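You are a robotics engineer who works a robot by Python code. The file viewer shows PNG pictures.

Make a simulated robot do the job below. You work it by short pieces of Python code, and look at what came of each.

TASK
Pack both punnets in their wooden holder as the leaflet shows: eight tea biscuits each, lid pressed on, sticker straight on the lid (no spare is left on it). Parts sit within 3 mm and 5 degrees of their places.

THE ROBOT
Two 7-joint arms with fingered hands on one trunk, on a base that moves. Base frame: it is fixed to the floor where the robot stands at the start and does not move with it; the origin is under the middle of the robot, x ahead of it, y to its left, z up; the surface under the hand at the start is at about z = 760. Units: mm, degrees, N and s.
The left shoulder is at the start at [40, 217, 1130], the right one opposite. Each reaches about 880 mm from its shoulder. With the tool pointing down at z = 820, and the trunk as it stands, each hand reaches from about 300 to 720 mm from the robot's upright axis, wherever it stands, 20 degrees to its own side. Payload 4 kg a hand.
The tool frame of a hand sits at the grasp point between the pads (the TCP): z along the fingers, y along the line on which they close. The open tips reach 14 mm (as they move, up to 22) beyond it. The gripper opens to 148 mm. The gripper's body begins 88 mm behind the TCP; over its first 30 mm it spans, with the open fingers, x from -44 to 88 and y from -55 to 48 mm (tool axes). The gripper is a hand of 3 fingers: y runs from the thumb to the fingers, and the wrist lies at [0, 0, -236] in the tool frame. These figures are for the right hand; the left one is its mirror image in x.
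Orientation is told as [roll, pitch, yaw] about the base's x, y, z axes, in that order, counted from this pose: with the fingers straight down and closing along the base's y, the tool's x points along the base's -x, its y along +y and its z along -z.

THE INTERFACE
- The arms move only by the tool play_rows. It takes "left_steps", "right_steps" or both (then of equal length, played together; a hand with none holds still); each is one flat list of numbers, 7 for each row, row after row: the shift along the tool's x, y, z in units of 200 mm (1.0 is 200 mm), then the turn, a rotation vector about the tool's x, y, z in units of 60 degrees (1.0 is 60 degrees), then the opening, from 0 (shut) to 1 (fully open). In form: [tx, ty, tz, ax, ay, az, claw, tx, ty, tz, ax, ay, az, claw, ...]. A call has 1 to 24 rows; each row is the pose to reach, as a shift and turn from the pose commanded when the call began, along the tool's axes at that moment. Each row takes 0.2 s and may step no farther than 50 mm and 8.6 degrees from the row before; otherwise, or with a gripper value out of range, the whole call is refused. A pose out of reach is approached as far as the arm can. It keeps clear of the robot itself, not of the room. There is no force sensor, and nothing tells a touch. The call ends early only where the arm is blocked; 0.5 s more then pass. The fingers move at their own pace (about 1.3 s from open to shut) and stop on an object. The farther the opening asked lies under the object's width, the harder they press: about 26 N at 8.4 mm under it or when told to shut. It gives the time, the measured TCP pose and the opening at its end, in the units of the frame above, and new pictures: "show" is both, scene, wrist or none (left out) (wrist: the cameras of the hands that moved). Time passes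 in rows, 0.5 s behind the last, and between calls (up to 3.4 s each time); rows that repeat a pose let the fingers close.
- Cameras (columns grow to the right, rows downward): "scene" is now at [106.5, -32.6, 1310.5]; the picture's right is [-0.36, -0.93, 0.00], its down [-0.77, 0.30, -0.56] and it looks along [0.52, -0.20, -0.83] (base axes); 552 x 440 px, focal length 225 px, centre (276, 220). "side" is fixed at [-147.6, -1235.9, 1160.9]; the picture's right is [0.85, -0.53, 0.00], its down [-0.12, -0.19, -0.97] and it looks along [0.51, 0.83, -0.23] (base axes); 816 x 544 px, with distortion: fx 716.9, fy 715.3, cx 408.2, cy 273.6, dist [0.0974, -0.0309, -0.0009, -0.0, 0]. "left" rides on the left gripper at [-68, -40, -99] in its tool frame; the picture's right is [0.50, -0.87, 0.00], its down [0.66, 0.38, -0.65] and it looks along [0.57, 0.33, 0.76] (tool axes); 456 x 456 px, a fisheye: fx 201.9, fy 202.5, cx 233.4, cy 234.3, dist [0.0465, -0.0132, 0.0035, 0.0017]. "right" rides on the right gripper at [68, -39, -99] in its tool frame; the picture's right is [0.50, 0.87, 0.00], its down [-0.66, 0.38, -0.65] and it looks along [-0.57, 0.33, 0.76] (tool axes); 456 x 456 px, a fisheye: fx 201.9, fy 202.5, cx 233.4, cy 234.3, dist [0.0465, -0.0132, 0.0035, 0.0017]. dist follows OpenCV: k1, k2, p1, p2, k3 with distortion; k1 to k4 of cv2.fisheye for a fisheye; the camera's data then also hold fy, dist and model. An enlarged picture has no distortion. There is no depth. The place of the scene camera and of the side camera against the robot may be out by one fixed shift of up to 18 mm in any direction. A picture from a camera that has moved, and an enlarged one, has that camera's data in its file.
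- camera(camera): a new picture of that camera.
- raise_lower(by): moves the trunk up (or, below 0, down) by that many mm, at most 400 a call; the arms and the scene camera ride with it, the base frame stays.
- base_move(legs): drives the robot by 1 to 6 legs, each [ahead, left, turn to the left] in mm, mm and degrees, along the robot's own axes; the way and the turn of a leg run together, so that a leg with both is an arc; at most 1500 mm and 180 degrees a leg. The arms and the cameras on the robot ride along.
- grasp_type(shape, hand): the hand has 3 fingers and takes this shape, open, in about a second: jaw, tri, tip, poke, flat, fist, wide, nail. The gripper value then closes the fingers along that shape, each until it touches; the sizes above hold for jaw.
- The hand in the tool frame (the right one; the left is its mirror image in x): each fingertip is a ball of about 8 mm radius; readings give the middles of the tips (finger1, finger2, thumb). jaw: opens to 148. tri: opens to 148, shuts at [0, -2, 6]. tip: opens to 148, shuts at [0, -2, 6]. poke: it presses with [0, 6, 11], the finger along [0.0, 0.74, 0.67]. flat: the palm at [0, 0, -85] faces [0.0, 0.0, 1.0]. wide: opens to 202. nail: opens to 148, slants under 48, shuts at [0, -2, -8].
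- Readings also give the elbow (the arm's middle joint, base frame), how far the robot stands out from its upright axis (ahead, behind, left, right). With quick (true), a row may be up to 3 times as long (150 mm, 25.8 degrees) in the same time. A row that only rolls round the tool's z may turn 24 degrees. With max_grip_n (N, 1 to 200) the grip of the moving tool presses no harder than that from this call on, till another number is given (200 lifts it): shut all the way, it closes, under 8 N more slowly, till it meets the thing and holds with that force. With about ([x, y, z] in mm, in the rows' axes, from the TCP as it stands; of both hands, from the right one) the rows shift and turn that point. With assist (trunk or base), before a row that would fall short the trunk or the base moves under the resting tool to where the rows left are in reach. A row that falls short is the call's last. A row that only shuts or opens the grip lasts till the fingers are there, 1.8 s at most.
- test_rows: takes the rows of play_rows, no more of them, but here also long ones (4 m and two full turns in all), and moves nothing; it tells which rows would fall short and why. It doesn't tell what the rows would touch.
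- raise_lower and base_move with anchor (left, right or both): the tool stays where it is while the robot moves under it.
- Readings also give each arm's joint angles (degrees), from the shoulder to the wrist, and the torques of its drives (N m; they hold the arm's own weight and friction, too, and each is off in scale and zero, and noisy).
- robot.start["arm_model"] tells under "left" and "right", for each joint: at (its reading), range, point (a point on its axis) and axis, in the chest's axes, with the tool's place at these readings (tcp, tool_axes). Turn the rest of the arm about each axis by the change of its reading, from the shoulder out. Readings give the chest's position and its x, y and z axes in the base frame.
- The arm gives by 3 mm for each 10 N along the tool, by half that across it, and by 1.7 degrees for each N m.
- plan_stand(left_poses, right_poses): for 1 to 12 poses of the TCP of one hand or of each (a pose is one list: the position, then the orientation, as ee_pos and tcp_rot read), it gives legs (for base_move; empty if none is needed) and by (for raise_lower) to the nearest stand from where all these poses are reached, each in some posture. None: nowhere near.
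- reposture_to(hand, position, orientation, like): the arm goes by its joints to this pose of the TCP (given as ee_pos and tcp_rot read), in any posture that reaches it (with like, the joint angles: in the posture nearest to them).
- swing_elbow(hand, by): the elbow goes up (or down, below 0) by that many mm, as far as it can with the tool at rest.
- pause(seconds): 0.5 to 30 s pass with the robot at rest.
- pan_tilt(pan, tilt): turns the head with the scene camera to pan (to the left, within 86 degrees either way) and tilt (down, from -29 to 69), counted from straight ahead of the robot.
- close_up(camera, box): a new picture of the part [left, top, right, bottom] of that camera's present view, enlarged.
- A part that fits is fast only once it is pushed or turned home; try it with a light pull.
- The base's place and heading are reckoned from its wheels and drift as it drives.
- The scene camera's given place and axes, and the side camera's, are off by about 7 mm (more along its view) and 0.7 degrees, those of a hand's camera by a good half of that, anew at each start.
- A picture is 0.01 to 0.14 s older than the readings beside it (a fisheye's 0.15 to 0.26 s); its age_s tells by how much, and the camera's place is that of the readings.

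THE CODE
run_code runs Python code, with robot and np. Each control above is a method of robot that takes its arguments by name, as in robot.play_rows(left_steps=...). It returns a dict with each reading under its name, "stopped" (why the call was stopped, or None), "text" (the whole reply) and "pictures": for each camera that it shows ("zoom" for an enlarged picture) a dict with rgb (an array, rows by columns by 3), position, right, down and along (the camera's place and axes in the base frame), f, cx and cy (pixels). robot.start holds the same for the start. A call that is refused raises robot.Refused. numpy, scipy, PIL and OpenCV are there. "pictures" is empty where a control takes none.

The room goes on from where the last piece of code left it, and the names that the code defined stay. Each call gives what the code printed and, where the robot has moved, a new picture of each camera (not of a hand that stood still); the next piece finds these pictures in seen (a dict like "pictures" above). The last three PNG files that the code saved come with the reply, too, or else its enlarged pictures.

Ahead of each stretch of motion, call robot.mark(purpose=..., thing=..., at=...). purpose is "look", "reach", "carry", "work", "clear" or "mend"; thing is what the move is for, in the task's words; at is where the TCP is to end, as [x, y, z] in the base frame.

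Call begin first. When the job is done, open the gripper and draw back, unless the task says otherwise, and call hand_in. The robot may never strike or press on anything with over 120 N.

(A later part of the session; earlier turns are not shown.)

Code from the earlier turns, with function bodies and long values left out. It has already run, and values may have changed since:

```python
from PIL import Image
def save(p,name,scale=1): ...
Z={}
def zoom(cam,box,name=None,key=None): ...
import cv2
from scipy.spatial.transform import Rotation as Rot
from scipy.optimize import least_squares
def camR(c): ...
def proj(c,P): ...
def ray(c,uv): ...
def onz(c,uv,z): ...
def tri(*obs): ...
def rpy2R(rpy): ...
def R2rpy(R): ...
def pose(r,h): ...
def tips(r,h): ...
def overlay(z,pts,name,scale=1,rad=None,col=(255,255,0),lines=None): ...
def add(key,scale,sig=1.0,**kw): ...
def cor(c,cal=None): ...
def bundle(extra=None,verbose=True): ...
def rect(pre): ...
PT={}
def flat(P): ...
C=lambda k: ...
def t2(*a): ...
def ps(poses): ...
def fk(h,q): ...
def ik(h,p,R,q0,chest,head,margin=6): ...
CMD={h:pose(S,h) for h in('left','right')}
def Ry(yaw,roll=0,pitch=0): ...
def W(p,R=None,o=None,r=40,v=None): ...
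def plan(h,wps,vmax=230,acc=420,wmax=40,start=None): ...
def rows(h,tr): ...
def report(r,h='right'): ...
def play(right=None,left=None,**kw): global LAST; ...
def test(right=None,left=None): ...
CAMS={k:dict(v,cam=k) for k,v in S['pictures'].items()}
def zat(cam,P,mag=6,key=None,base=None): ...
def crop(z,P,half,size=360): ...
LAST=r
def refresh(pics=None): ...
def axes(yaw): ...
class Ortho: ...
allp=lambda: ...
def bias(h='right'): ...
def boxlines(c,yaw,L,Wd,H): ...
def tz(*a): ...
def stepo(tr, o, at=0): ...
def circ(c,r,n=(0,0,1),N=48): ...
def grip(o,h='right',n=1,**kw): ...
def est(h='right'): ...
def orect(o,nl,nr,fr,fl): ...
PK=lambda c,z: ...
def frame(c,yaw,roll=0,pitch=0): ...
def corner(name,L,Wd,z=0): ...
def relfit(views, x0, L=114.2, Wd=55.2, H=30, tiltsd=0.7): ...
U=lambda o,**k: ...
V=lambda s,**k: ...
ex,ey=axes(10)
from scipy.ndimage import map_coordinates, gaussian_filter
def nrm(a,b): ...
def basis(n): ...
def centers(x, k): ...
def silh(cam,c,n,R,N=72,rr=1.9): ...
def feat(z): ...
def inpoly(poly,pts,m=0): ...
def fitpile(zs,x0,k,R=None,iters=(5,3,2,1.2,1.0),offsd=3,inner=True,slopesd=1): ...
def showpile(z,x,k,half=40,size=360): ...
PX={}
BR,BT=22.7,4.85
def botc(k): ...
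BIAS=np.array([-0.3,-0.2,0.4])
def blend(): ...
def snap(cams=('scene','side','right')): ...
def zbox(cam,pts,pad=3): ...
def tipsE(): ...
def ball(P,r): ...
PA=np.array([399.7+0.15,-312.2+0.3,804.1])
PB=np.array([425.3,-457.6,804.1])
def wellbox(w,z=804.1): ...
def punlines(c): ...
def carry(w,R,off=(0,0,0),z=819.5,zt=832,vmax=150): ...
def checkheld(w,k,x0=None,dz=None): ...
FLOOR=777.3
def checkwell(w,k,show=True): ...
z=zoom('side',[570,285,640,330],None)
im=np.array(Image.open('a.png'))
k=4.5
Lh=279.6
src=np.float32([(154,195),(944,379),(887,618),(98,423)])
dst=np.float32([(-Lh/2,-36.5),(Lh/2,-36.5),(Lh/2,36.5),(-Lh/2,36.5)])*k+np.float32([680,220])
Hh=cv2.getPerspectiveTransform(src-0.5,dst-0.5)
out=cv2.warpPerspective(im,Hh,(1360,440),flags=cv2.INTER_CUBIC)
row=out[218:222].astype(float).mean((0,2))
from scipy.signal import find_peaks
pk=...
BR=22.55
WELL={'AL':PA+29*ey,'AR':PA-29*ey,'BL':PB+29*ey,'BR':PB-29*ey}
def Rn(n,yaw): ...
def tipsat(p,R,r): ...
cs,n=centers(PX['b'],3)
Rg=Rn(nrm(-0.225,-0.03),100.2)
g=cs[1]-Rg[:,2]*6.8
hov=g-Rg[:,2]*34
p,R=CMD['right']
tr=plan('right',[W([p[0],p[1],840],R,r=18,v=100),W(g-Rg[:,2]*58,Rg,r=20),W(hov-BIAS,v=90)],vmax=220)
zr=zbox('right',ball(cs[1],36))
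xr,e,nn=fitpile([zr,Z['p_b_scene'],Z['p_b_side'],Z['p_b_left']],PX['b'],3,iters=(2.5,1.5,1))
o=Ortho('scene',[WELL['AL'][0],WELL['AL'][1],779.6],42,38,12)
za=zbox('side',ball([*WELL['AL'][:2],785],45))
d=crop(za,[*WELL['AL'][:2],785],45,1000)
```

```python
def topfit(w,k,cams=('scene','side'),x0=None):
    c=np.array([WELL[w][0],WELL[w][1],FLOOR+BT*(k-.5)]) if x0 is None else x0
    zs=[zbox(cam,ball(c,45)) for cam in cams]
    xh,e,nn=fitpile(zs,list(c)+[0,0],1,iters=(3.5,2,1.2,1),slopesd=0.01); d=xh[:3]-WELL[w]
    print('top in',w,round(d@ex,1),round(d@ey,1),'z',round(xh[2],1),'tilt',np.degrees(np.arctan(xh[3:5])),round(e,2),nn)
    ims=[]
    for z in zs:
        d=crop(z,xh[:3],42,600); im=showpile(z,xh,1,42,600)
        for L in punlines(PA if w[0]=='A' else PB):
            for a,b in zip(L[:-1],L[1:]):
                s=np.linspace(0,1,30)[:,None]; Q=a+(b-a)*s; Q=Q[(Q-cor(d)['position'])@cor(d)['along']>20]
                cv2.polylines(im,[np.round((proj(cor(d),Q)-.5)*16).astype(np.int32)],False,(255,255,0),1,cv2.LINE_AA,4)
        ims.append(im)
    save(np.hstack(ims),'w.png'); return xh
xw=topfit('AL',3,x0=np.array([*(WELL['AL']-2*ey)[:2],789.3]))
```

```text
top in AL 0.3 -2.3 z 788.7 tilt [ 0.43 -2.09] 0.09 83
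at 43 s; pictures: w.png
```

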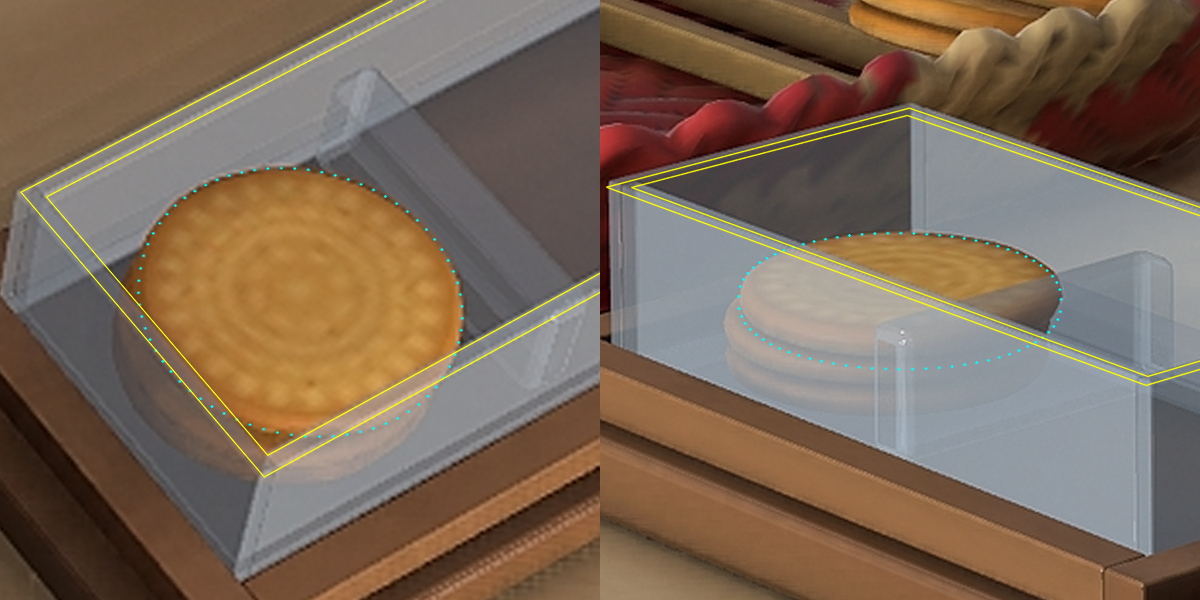

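```python
PX['b']=xr; cs,n=centers(xr,3); c=cs[0]-n*BT+np.array([0,-0.4,0]); g=c-Rg[:,2]*6.4; print(g,tipsat(g,Rg,37)[:,2])
r=play(plan('right',[W(g-BIAS,v=50)]))
r=grip(40); 
robot.mark(purpose='carry',thing='tea biscuits',at=[WELL['AR'][0],WELL['AR'][1],820])
r=play(plan('right',[W(g-Rg[:,2]*30-BIAS,v=50)])); snap()
c=CAMS['right']['tcp']; za=zbox('side',np.vstack([ball(c,45),ball(cs[1],35)]),6); save(za,'c.png',1.5)
zr=zbox('right',ball(c,40)); save(zr,'a.png',1.6)
```

```text
[432.46 -61.16 783.44] [773.82 773.17 785.77]
t 45.2 stopped None | right [432.7 -60.4 783.3] rpy [-12.7, 0.3, 100.0] w 60.2 | err [-0.06  0.56  0.26] [ 0.26  0.12 -0.14]
   tips [[33.6, 18.8, 5.9], [-33.1, 18.8, 6.0], [0.1, -37.3, 6.3]] q [88.9, 22.4, -113.1, 118.7, -140.7, 83.7, 69.2] tq [15.22, 0.41, 4.74, 1.03, -0.35, -0.13, -0.14] chest [4.3, 1.6, 1134.3]
t 46.5 stopped None | right [432.5 -61.4 782.2] rpy [-12.7, 0.4, 100.0] w 42.1 | err [-0.26 -0.44 -0.84] [ 0.16  0.11 -0.14]
   tips [[27.3, 14.9, 5.8], [-24.0, 13.6, 5.0], [0.5, -26.3, 5.7]] q [88.8, 22.4, -113.2, 118.7, -140.9, 83.7, 69.2] tq [16.4, -0.32, 5.45, 1.47, -0.32, -0.07, -0.05] chest [4.4, 1.6, 1134.2]
t 47.8 stopped None | right [425.9 -61.5 811.6] rpy [-12.8, 0.4, 100.0] w 41.9 | err [-0.28  0.34 -0.69] [ 0.18  0.01 -0.14]
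   tips [[27.3, 14.9, 5.8], [-24.0, 13.9, 6.2], [0.5, -26.3, 5.7]] q [91.9, 23.2, -111.5, 122.0, -138.5, 86.1, 69.2] tq [16.68, -0.41, 5.94, 1.25, -0.19, 0.02, -0.15] chest [4.4, 1.6, 1134.3]
reading-cmd, cam-cmd [-0.28  0.34 -0.69] [ 0.15 -0.93 -0.56]
at 48 s; pictures: scene, right, side, c.png, a.png
```

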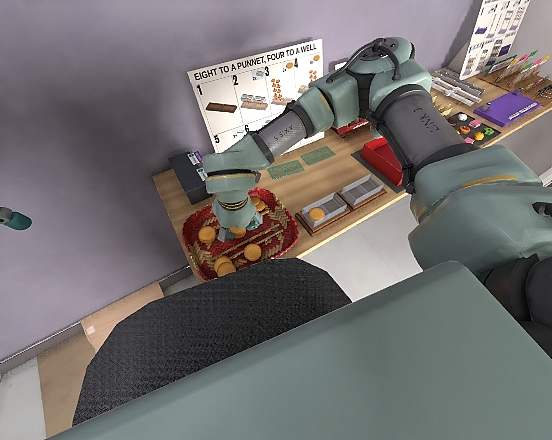

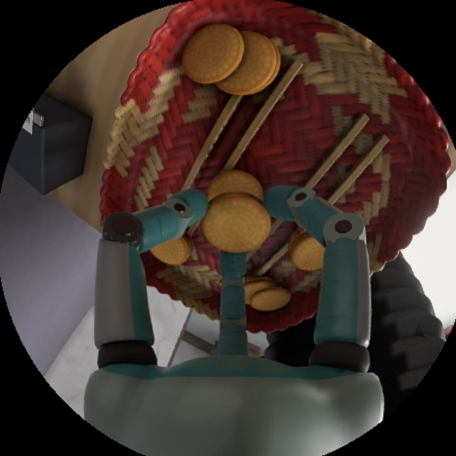

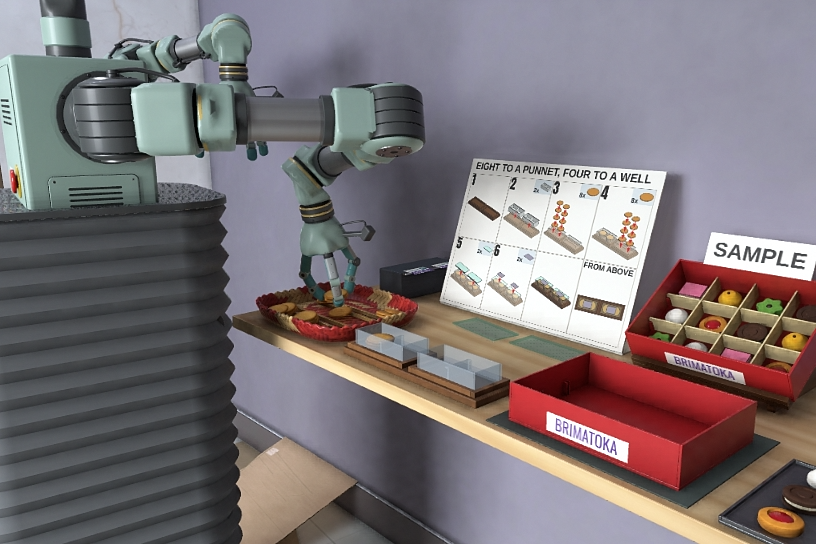

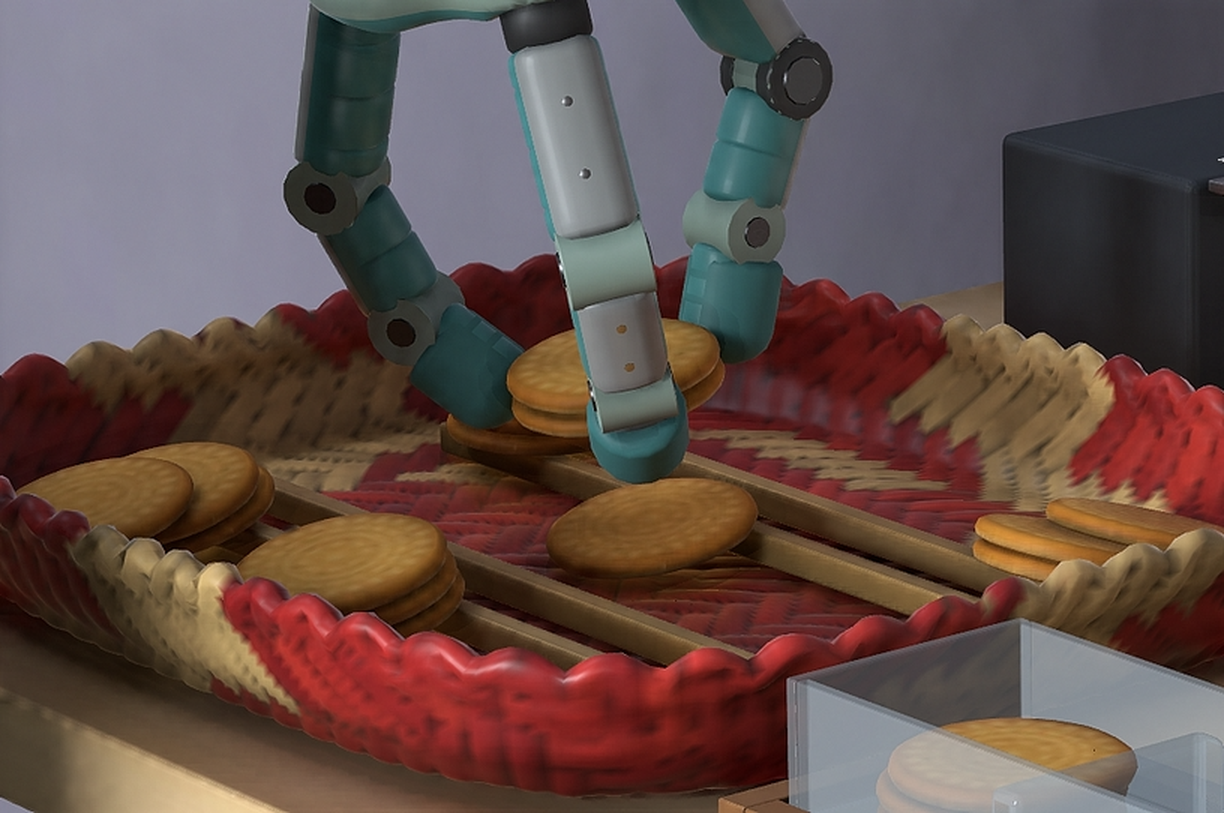

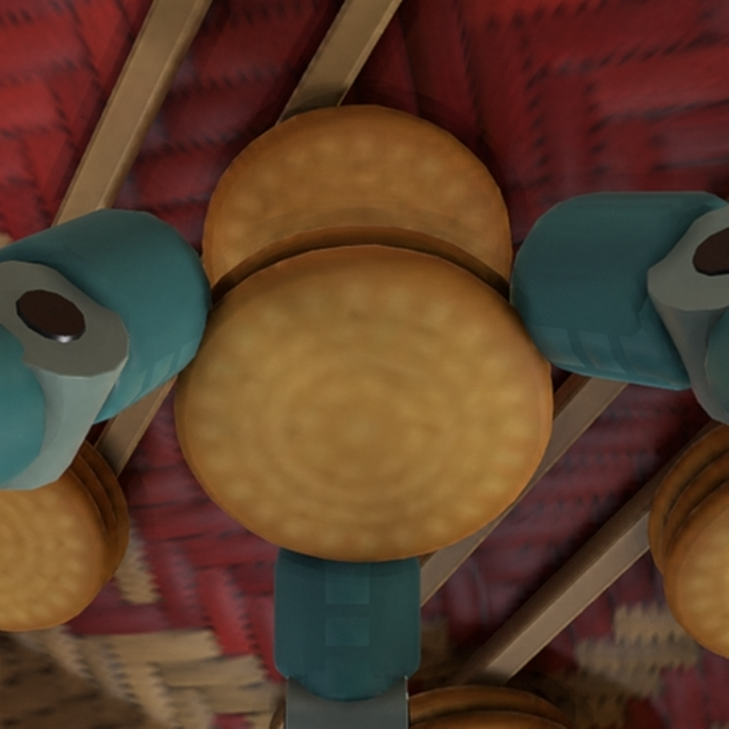

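```python
def tipoff():
    t=np.array(LAST['right_fingertips']); r=np.linalg.norm(t[:,:2],axis=1); e=np.array([[.866,.5],[-.866,.5],[0,-1]])
    return np.array([*(2/3*(r@e)),t[:,2].mean()])
def inhand(k,cams=('right','side','scene'),dz=0):
    c,R=CAMS['right']['tcp'],CAMS['right']['R']; o=tipoff(); n=-R[:,2]; top=c+R@(o+[0,0,dz])+n*BT*(k-1)
    zs=[zbox(cam,ball(top,38),6) for cam in cams]
    xh,e,nn=fitpile(zs,list(top)+[n[0]/n[2],n[1]/n[2]]+[0,0]*(k-1),k,iters=(3,2,1.2,1),offsd=0.5,slopesd=0.1); cs,n=centers(xh,k)
    off=R.T@(np.mean(cs,0)-c); nt=R.T@n; print('tips say',o,'pictures say',[R.T@(q-c) for q in cs],'normal',nt,round(e,2),nn)
    save(np.hstack([showpile(z,xh,k,40,420) for z in zs]),'h.png'); return off,nt
off,nt=inhand(2)
Rt=Ry(100); r=carry('AR',Rt,off=Rt@off*[1,1,0]); snap(); xh=checkheld('AR',2,x0=np.array([*WELL['AR'][:2],819.5-off[2]+BT/2,0,0,0,0]))
```

```text
tips say [1.94 2.08 5.9 ] pictures say [array([1.21, 1.69, 0.79]), array([1.82, 2.  , 5.64])] normal [ 0.02 -0.08 -1.  ] 0.2 116
t 51.7 stopped None | right [ 406.9 -338.8  819.5] rpy [0.1, 0.0, 100.2] w 41.8 | err [ 0.16 -0.35  0.4 ] [-0.02  0.1   0.2 ]
   tips [[27.3, 14.9, 5.8], [-24.0, 13.9, 6.2], [0.5, -26.3, 5.7]] q [102.6, 63.0, -122.4, 117.8, -118.2, 81.2, 20.8] tq [12.72, -2.24, 5.77, 0.7, -0.17, 0.04, -0.04] chest [4.1, 0.6, 1134.9]
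reading-cmd, cam-cmd [ 0.16 -0.35  0.4 ] [-0.32 -0.71  0.28]
  off well -0.3 0.5 z 818.1
  off well -1.4 1.3 z 813.3
  tilt [ 4.43 -1.03] fit 0.2 154 in hand [-3.3  -0.56 -6.14]
at 52 s; pictures: scene, right, side, h.png, a.png, b.png
```

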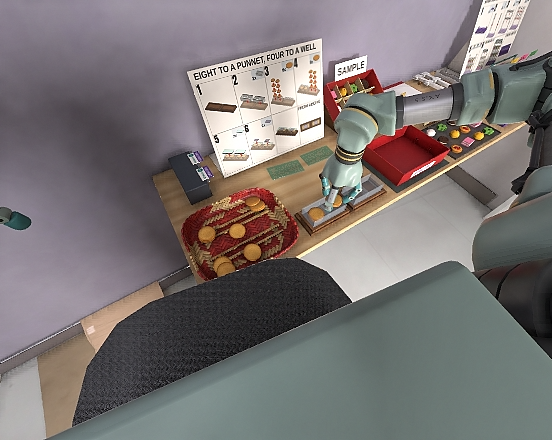

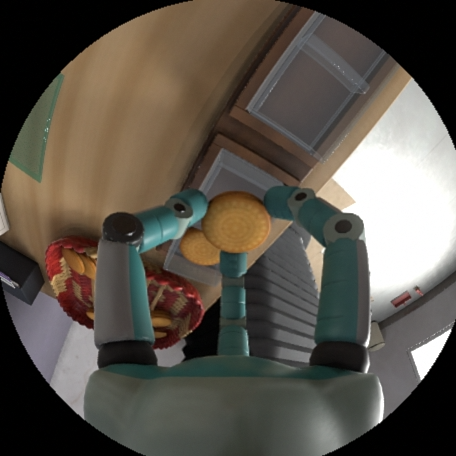

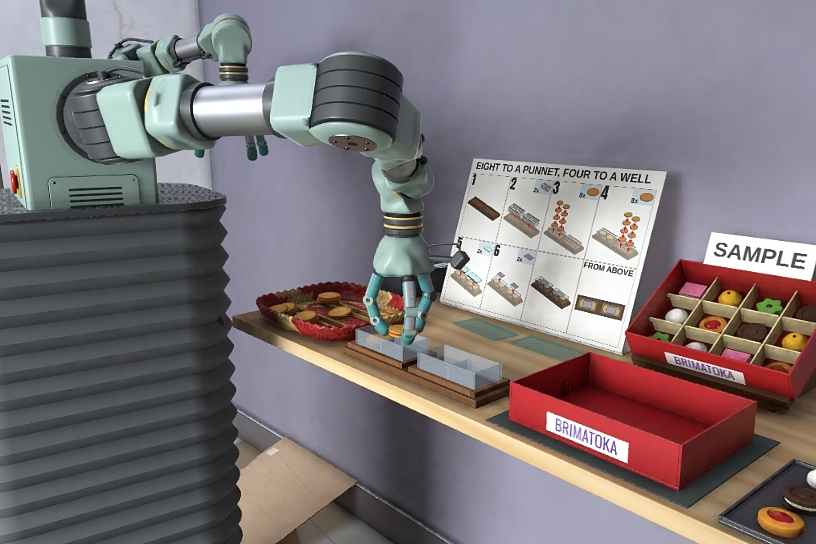

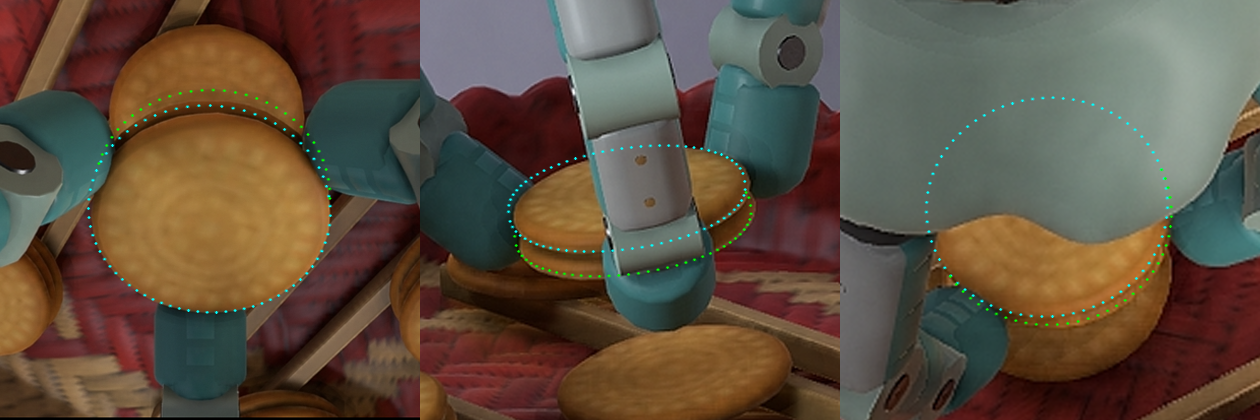

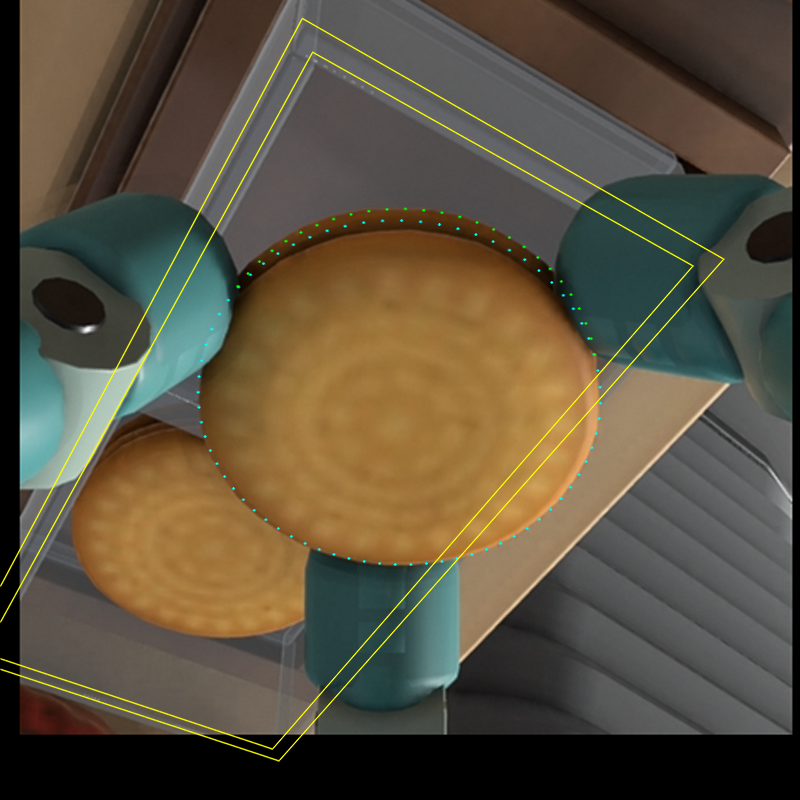

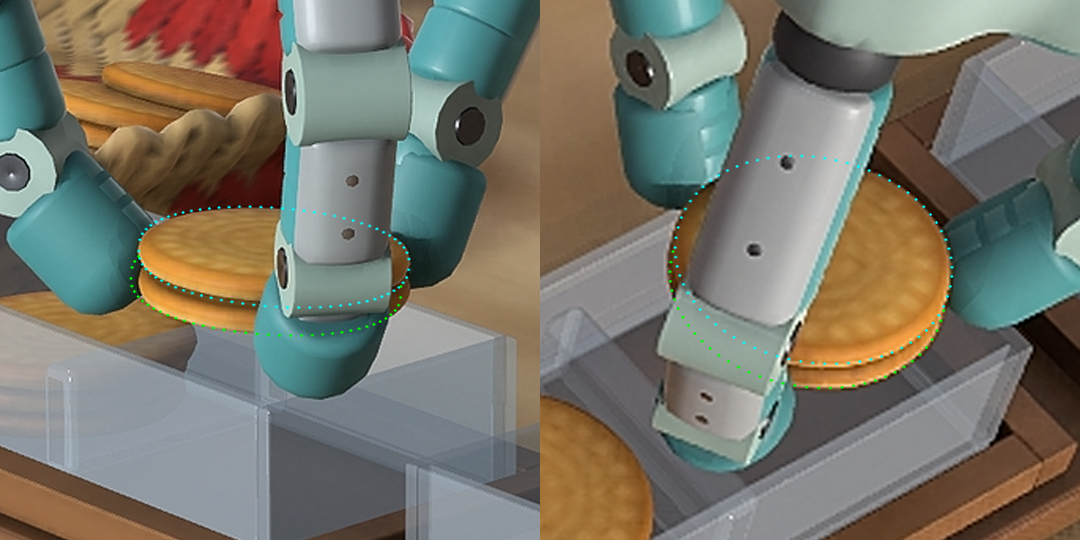

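```python
def rotto(a,b):
    a=np.array(a,float)/np.linalg.norm(a); b=np.array(b,float)/np.linalg.norm(b); ax=np.cross(a,b); s=np.linalg.norm(ax)
    return Rot.from_rotvec(ax/max(s,1e-12)*np.arctan2(s,a@b)).as_matrix()
def adjust(c,n,tc,tn=(0,0,1),clear=813.2):
    p,R=CMD['right']; Q=rotto(n,tn); pe=p+BIAS; R2=Q@R; p2=np.array(tc)+Q@(pe-c)
    low=(p2+np.array(LAST['right_fingertips'])@R2.T)[:,2].min(); p2[2]+=clear-low
    return p2-BIAS,R2
cs,n=centers(xh,2); c=np.mean(cs,0)
p2_,R2=adjust(c,n,WELL['AR']-0.4*ex-0.4*ey,nrm(-0.015,0)); print(p2_-CMD['right'][0])
robot.mark(purpose='clear',thing='tea biscuits',at=p2_.tolist())
r=play(plan('right',[W(p2_,R2,v=30)],wmax=15)); r=grip(60); snap()
xw=topfit('AR',2,cams=('right','scene','side'))
```

```text
[ 0.32 -1.11  1.9 ]
t 53.1 stopped None | right [ 408.  -339.3  821.1] rpy [-5.0, 2.1, 100.0] w 41.8 | err [0.94 0.26 0.1 ] [-0.18 -0.    0.1 ]
   tips [[27.3, 14.9, 5.8], [-24.0, 13.9, 6.2], [0.5, -26.3, 5.7]] q [102.7, 65.1, -122.4, 122.6, -125.4, 80.1, 26.5] tq [11.09, -2.27, 5.27, 1.09, -0.22, -0.14, -0.06] chest [4.0, 0.7, 1134.9]
t 54.2 stopped None | right [ 407.7 -339.3  820.6] rpy [-4.9, 2.1, 100.0] w 58.1 | err [ 0.64  0.26 -0.4 ] [-0.19  0.1   0.1 ]
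   tips [[32.9, 18.9, 6.1], [-32.4, 19.1, 6.3], [-1.0, -38.5, 5.7]] q [102.7, 65.1, -122.5, 122.6, -125.4, 80.0, 26.5] tq [11.65, -3.11, 5.4, 0.73, -0.17, -0.09, -0.09] chest [4.0, 0.6, 1134.9]
reading-cmd, cam-cmd [ 0.64  0.26 -0.4 ] [-0.91 -1.84 -0.01]
top in AR 0.1 -2.9 z 784.2 tilt [ 2.52 -1.89] 0.16 102
at 54 s; pictures: scene, right, side, w.png
```

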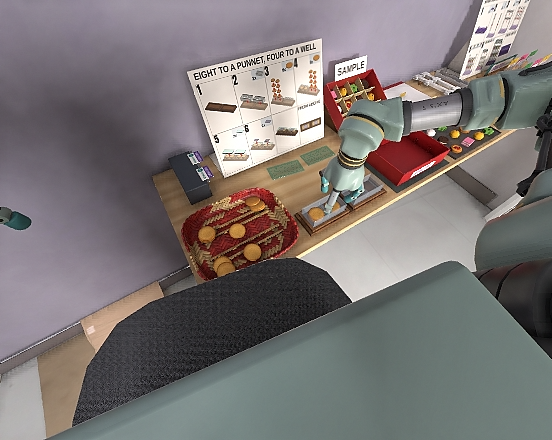

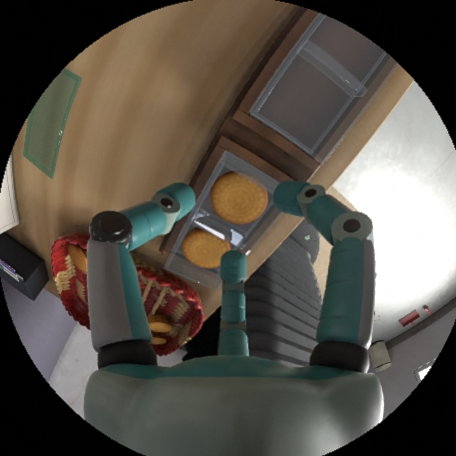

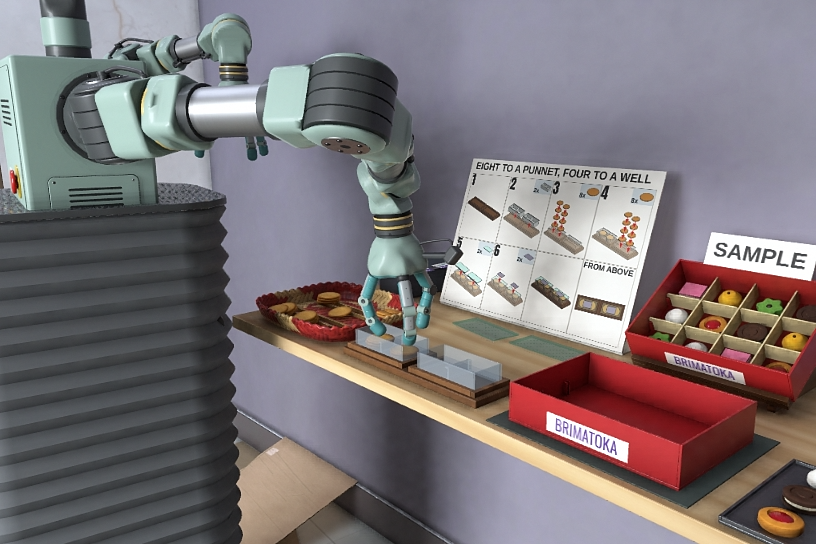

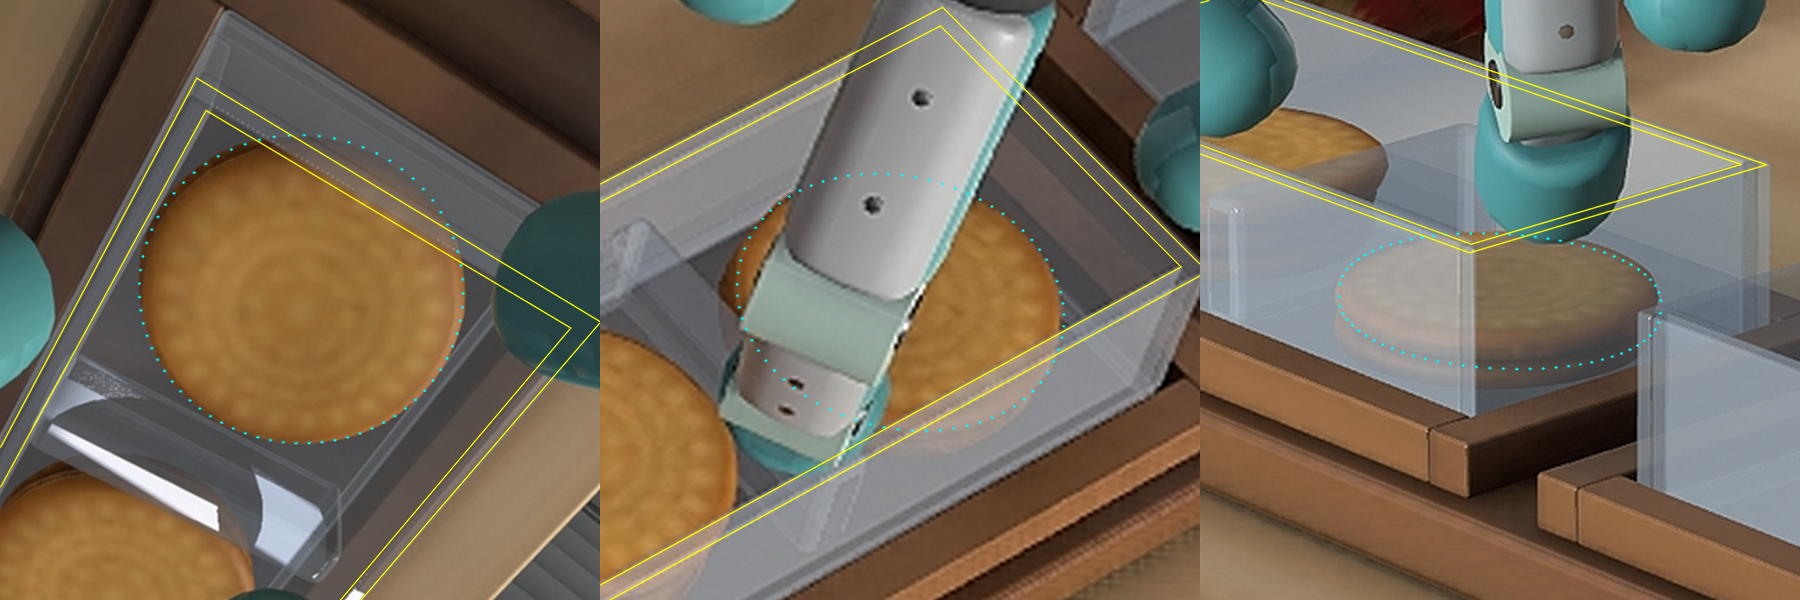

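```python
cs,n=centers(PX['b'],3); cb=cs[2]; Rg=Rn(nrm(-0.16,-0.025),100.2); g=cb-Rg[:,2]*9.3
print(g,tipsat(g,Rg,38)[:,2],tipsat(g,Rg,28.5)[:,2])
robot.mark(purpose='reach',thing='tea biscuit',at=g.tolist())
p,R=CMD['right']
tr=plan('right',[W([p[0],p[1],840],R,r=18,v=100),W(g-Rg[:,2]*60,Rg,r=20),W(g-Rg[:,2]*28-BIAS,v=90)],vmax=220)
r=play(tr); snap()
zs=[zbox(cam,ball(cb,38)) for cam in('right','side','scene')]
xb,e,nn=fitpile(zs,list(cb)+list(PX['b'][3:5]),1,iters=(2.5,1.5,1),slopesd=0.1); print(cb,xb,e,nn)
save(np.hstack([showpile(z,xb,1,40,420) for z in zs]),'h.png')
o=Ortho('scene',PA,70,45,9); save(o.draw(lines=punlines(PA)),'b.png')
xw=topfit('AR',2,x0=np.array([*(WELL['AR']-2*ey)[:2],784.3]))
```

```text
[433.11 -61.8  781.59] [772.75 772.51 781.74] [773.48 773.3  780.22]
t 57.8 stopped None | right [429.6 -63.1 809.2] rpy [-9.1, 0.3, 100.0] w 58.8 | err [ 0.61 -0.81  0.37] [-0.1   0.08 -0.18]
   tips [[32.9, 18.9, 6.1], [-34.0, 18.4, 6.3], [-1.0, -38.5, 5.7]] q [92.3, 23.1, -110.7, 118.4, -132.1, 84.9, 64.7] tq [16.2, 0.07, 5.54, 0.85, -0.25, -0.15, -0.15] chest [5.5, 1.5, 1131.3]
reading-cmd, cam-cmd [ 0.61 -0.81  0.37] [-0.47 -1.36 -0.59]
[434.58 -61.57 772.41] [433.37 -62.88 772.88  -0.21  -0.04] 0.19303541753610187 182
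top in AR -0.8 -0.5 z 785.8 tilt [3.36 3.98] 0.17 82
at 58 s; pictures: scene, right, side, h.png, b.png, w.png
```

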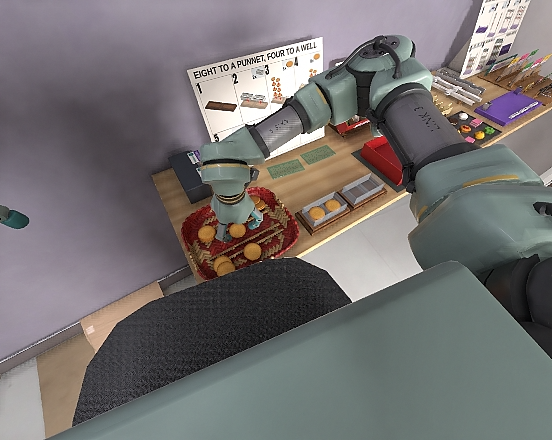

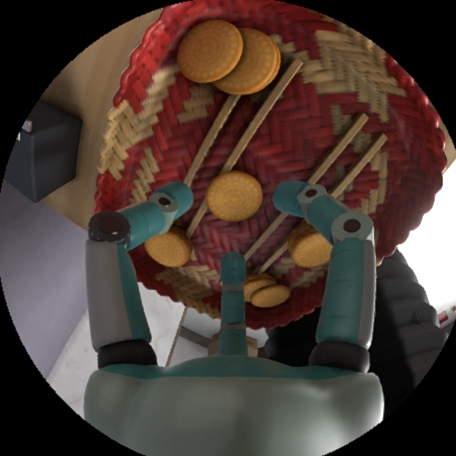

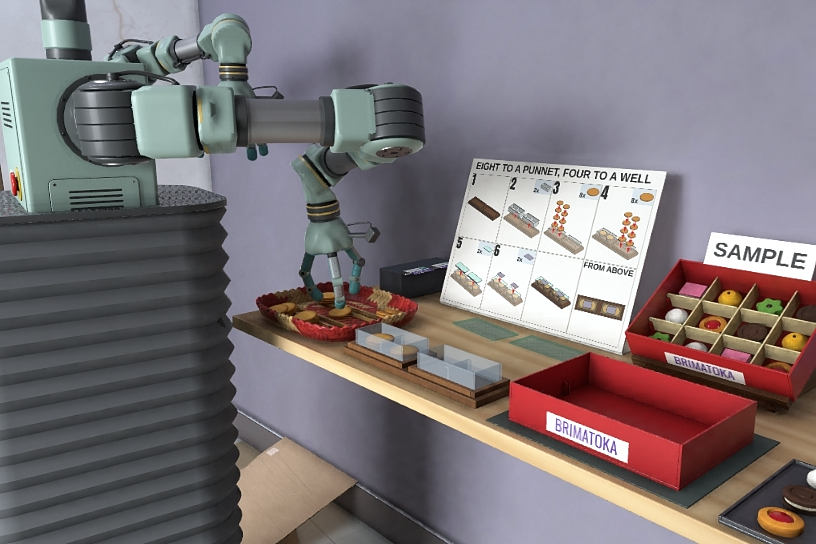

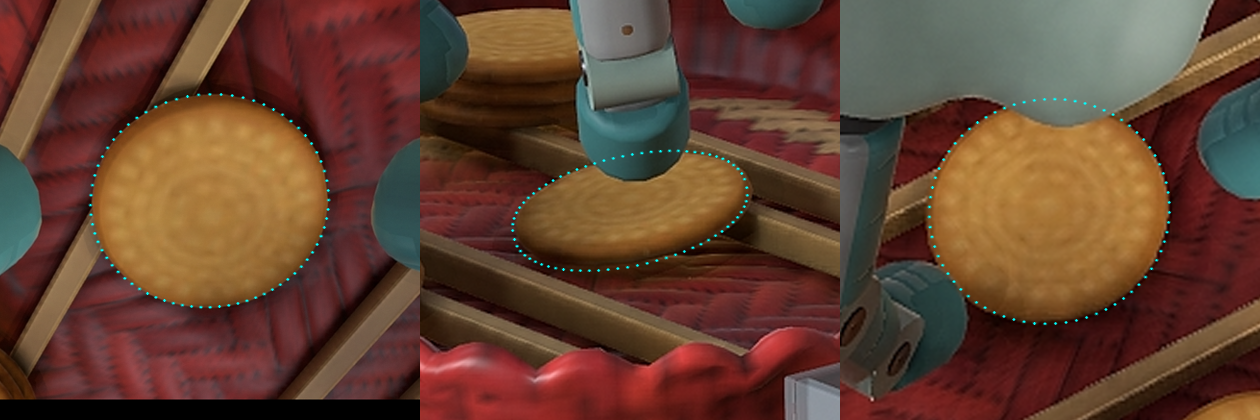

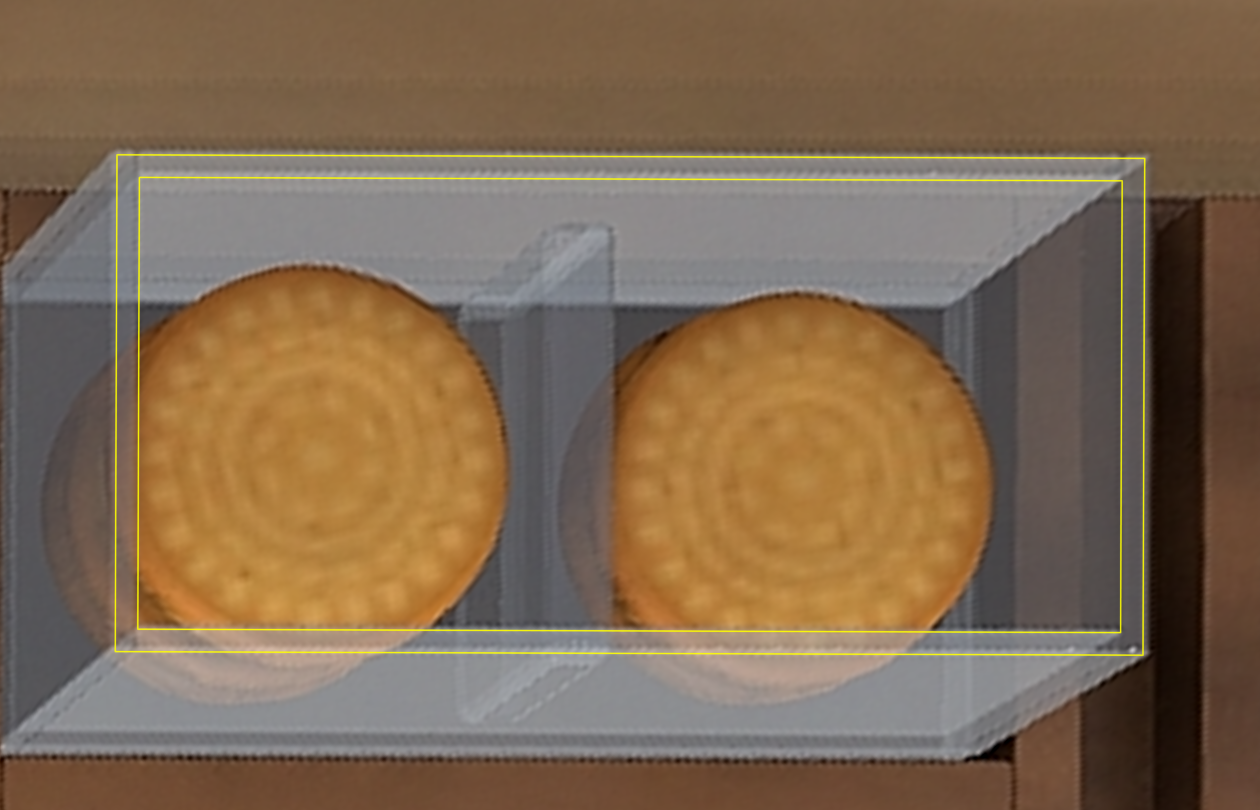

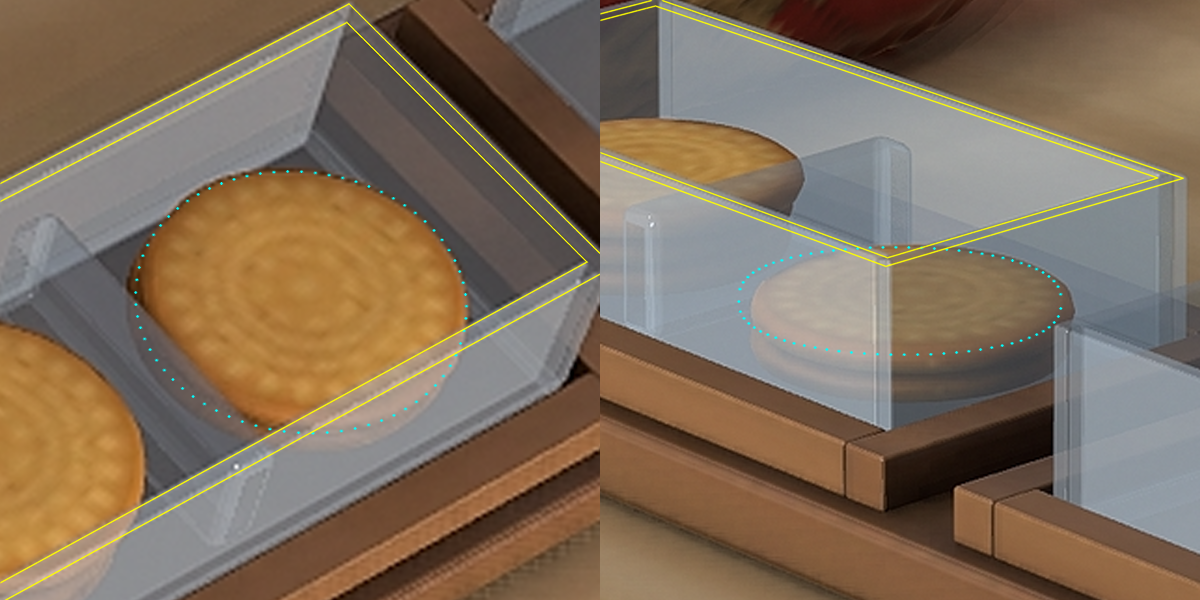

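```python
def wellxy(w,k,cams=('scene',),z=None):
    z0=FLOOR-0.2+BT*(k-.5) if z is None else z; c=np.array([WELL[w][0],WELL[w][1],z0]); n=np.array([0,0,1.]); zs=[zbox(cam,ball(c,45)) for cam in cams]; P=PA if w[0]=='A' else PB
    for rng in(4,2.5,1.2):
        A_=[];b_=[]
        for z_ in zs:
            cam=cor(z_); F=feat(z_); s=silh(cam,c,n,BR); ppm=cam['f']/((c-cam['position'])@cam['along'])
            J=np.stack([(silh(cam,c+e,n,BR)-s) for e in(ex,ey)],2)
            tg=np.roll(s,-1,0)-np.roll(s,1,0); nn=np.stack([tg[:,1],-tg[:,0]],1); nn/=np.linalg.norm(nn,axis=1)[:,None]; nn*=np.sign(((s-s.mean(0))*nn).sum(1))[:,None]
            up=proj(cam,c+[0,0,1])[0]-proj(cam,c)[0]; up/=np.linalg.norm(up); opn=proj(cam,boxlines(P,10,107,48,0)[0][:4]); ok=inpoly(opn,s)&(nn@up>-0.1)
            d=np.arange(-rng*ppm,rng*ppm,0.2)
            for q in np.where(ok)[0]:
                Q=s[q]+np.outer(d,nn[q])-.5; gr=-np.gradient(map_coordinates(F,[Q[:,1],Q[:,0]],order=1)); j=gr.argmax()
                if 0<j<len(d)-1 and gr[j]>0.012: A_.append(nn[q]@J[q]/ppm); b_.append(d[j]/ppm)
        A_=np.array(A_); b_=np.array(b_); s_=least_squares(lambda x:A_@x-b_,[0,0],loss='cauchy',f_scale=0.3); c=c+s_.x[0]*ex+s_.x[1]*ey
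    d=c-WELL[w]; print('well',w,'biscuit',k,'offset',round(d@ex,1),round(d@ey,1),'rms',round(np.std(s_.fun),2),len(b_))
    return np.hstack([showpile(z_,np.array([*c,0,0]),1,40,400) for z_ in zs])
save(np.hstack([wellxy('AL',3),wellxy('AR',2)]),'w.png')
g=xb[:3]-Rg[:,2]*9.0; print(tipsat(g,Rg,38)[:,2])
r=play(plan('right',[W(g-BIAS,v=45)]))
r=grip(40); 
robot.mark(purpose='carry',thing='tea biscuit',at=[WELL['AL'][0],WELL['AL'][1],820])
r=play(plan('right',[W(g-Rg[:,2]*30-BIAS,v=50)])); snap()
off,nt=inhand(1,dz=1.5)
```

```text
well AL biscuit 3 offset -0.2 -1.5 rms 0.17 36
well AR biscuit 2 offset -0.5 -2.2 rms 0.21 34
[772.93 772.69 781.92]
t 59.0 stopped None | right [431.8 -62.9 784.2] rpy [-9.0, 0.2, 100.0] w 59.3 | err [-0.45  0.01  2.83] [-0.02  0.2  -0.18]
   tips [[32.9, 18.9, 6.1], [-34.0, 18.4, 6.3], [-1.0, -38.5, 5.7]] q [89.2, 22.5, -112.0, 116.2, -134.6, 83.2, 64.9] tq [15.34, 0.15, 4.95, 0.52, -0.26, -0.2, -0.13] chest [5.3, 1.5, 1131.3]
t 60.5 stopped None | right [431.9 -63.7 781.9] rpy [-9.1, 0.3, 100.0] w 41.5 | err [-0.35 -0.79  0.53] [-0.1   0.08 -0.18]
   tips [[24.3, 13.8, 4.6], [-23.7, 14.0, 4.7], [0.5, -27.1, 5.3]] q [89.2, 22.6, -112.0, 116.1, -134.7, 83.2, 64.9] tq [16.29, -0.28, 5.3, 1.17, -0.13, -0.12, -0.13] chest [5.4, 1.5, 1131.3]
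t 61.8 stopped None | right [427.  -64.9 811.5] rpy [-9.1, 0.2, 99.9] w 39.4 | err [-0.51 -1.25  0.52] [-0.01  0.1  -0.28]
   tips [[24.2, 14.2, 6.0], [-24.2, 13.8, 6.7], [-0.1, -28.0, 6.0]] q [92.3, 23.4, -110.3, 119.0, -132.3, 85.4, 64.6] tq [16.91, 0.13, 6.01, 1.13, -0.13, 0.03, -0.16] chest [5.5, 1.5, 1131.3]
reading-cmd, cam-cmd [-0.51 -1.25  0.52] [-0.65 -0.52  0.22]
tips say [ 0.12 -0.03  6.23] pictures say [array([-0.89, -1.75,  4.52])] normal [-0.18  0.14 -0.97] 0.23 33
at 62 s; pictures: scene, right, side, w.png, h.png
```

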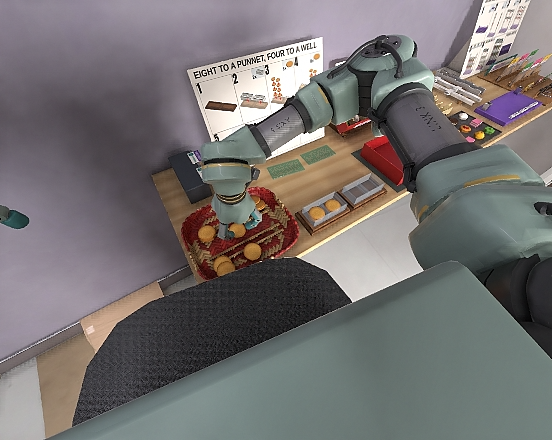

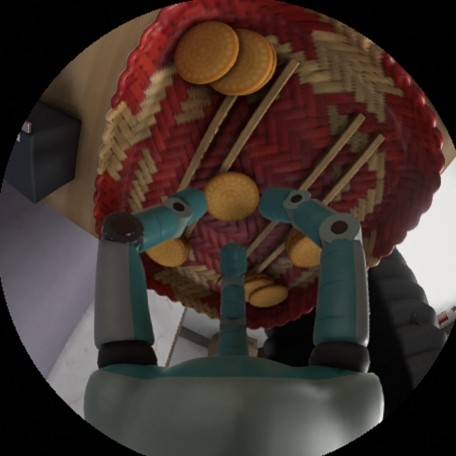

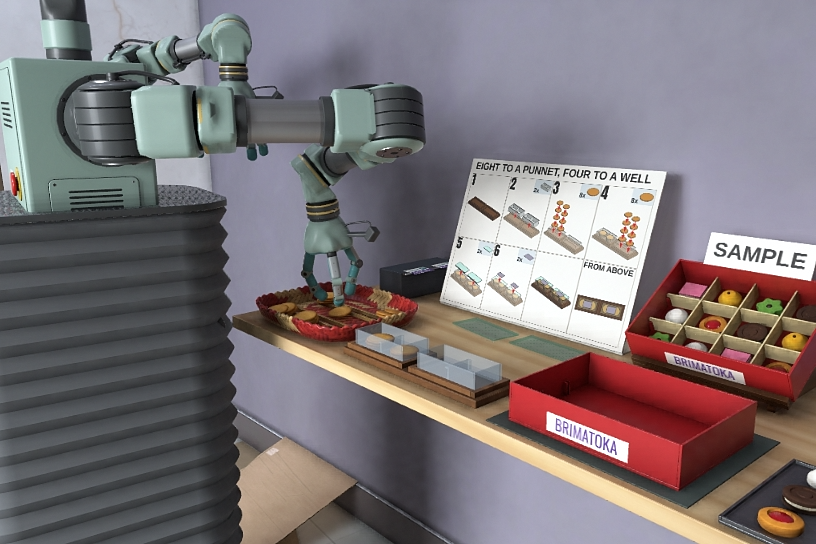

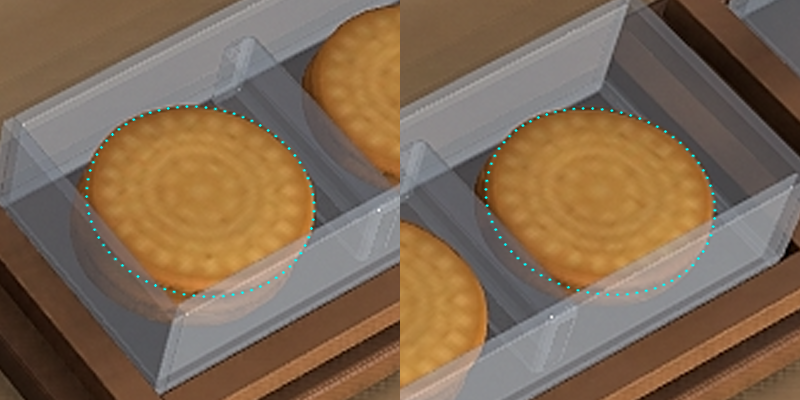

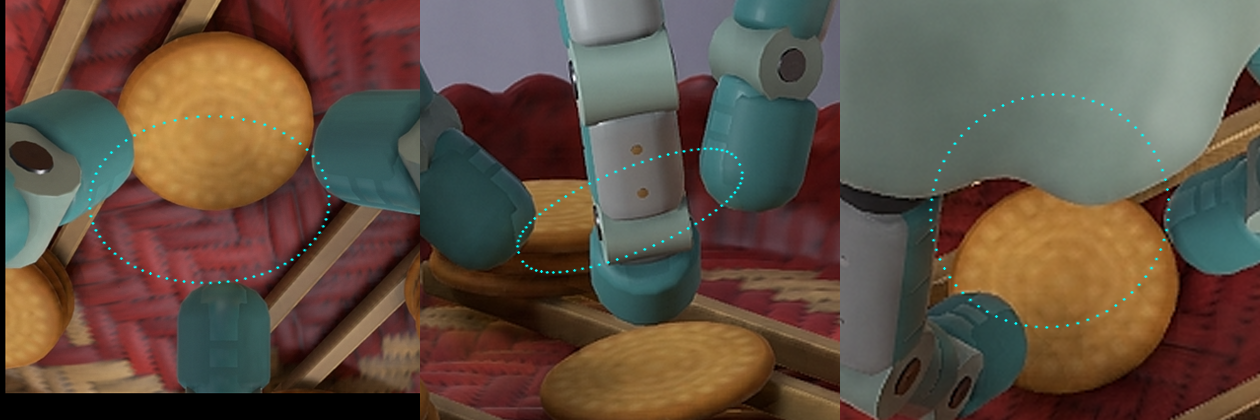

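```python
zs=[zbox(cam,ball(cb,38)) for cam in('right','side','scene')]
xb,e,nn=fitpile(zs,xb,1,iters=(2.5,1.5,1),slopesd=0.1); print(xb,e,nn)
g=xb[:3]-Rg[:,2]*9.0; g[2]=782.3; print(tipsat(g,Rg,38)[:,2])
robot.mark(purpose='mend',thing='tea biscuit',at=g.tolist())
r=grip(56); r=play(plan('right',[W(g-BIAS,v=45)]))
r=grip(30); snap()
T1=tipsE(); za=zbox('side',np.vstack([T1,ball(cb,35)]),6); overlay(cor(za),T1,'c.png',1.5,8)
overlay(cor(zbox('right',T1,25)),T1,'b.png',1.6,8)
```

```text
[432.87 -61.5  773.82  -0.16  -0.03] 0.2099045700788293 157
[773.46 773.22 782.45]
t 62.6 stopped None | right [427.  -64.9 811.7] rpy [-9.1, 0.3, 100.0] w 55.2 | err [-0.51 -1.25  0.72] [-0.1   0.08 -0.18]
   tips [[30.5, 18.5, 5.6], [-31.2, 18.1, 5.8], [0.4, -35.8, 6.2]] q [92.3, 23.4, -110.3, 119.0, -132.3, 85.4, 64.6] tq [16.39, -0.67, 5.67, 0.69, -0.25, -0.05, -0.12] chest [5.5, 1.5, 1131.3]
t 63.9 stopped None | right [431.6 -61.8 781.8] rpy [-9.0, 0.2, 100.0] w 55.3 | err [-0.15 -0.28 -0.1 ] [-0.02  0.2  -0.18]
   tips [[30.5, 18.5, 5.6], [-31.2, 18.1, 5.8], [0.4, -35.8, 6.2]] q [88.9, 22.5, -111.6, 116.2, -135.0, 83.6, 64.8] tq [15.57, -0.64, 5.25, 0.46, -0.25, -0.14, -0.15] chest [5.3, 1.5, 1131.3]
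t 65.0 stopped None | right [431.6 -61.3 782. ] rpy [-9.0, 0.3, 100.0] w 42.1 | err [-0.15  0.22  0.1 ] [-0.12  0.18 -0.18]
   tips [[24.1, 14.0, 5.4], [-23.9, 14.7, 5.8], [-0.2, -27.1, 4.7]] q [88.9, 22.5, -111.7, 116.1, -135.0, 83.6, 64.8] tq [16.0, -0.76, 5.15, 1.0, -0.25, -0.06, -0.07] chest [5.3, 1.5, 1131.3]
reading-cmd, cam-cmd [-0.15  0.22  0.1 ] [ 0.2  -1.09 -0.55]
at 65 s; pictures: scene, right, side, c.png, b.png
```

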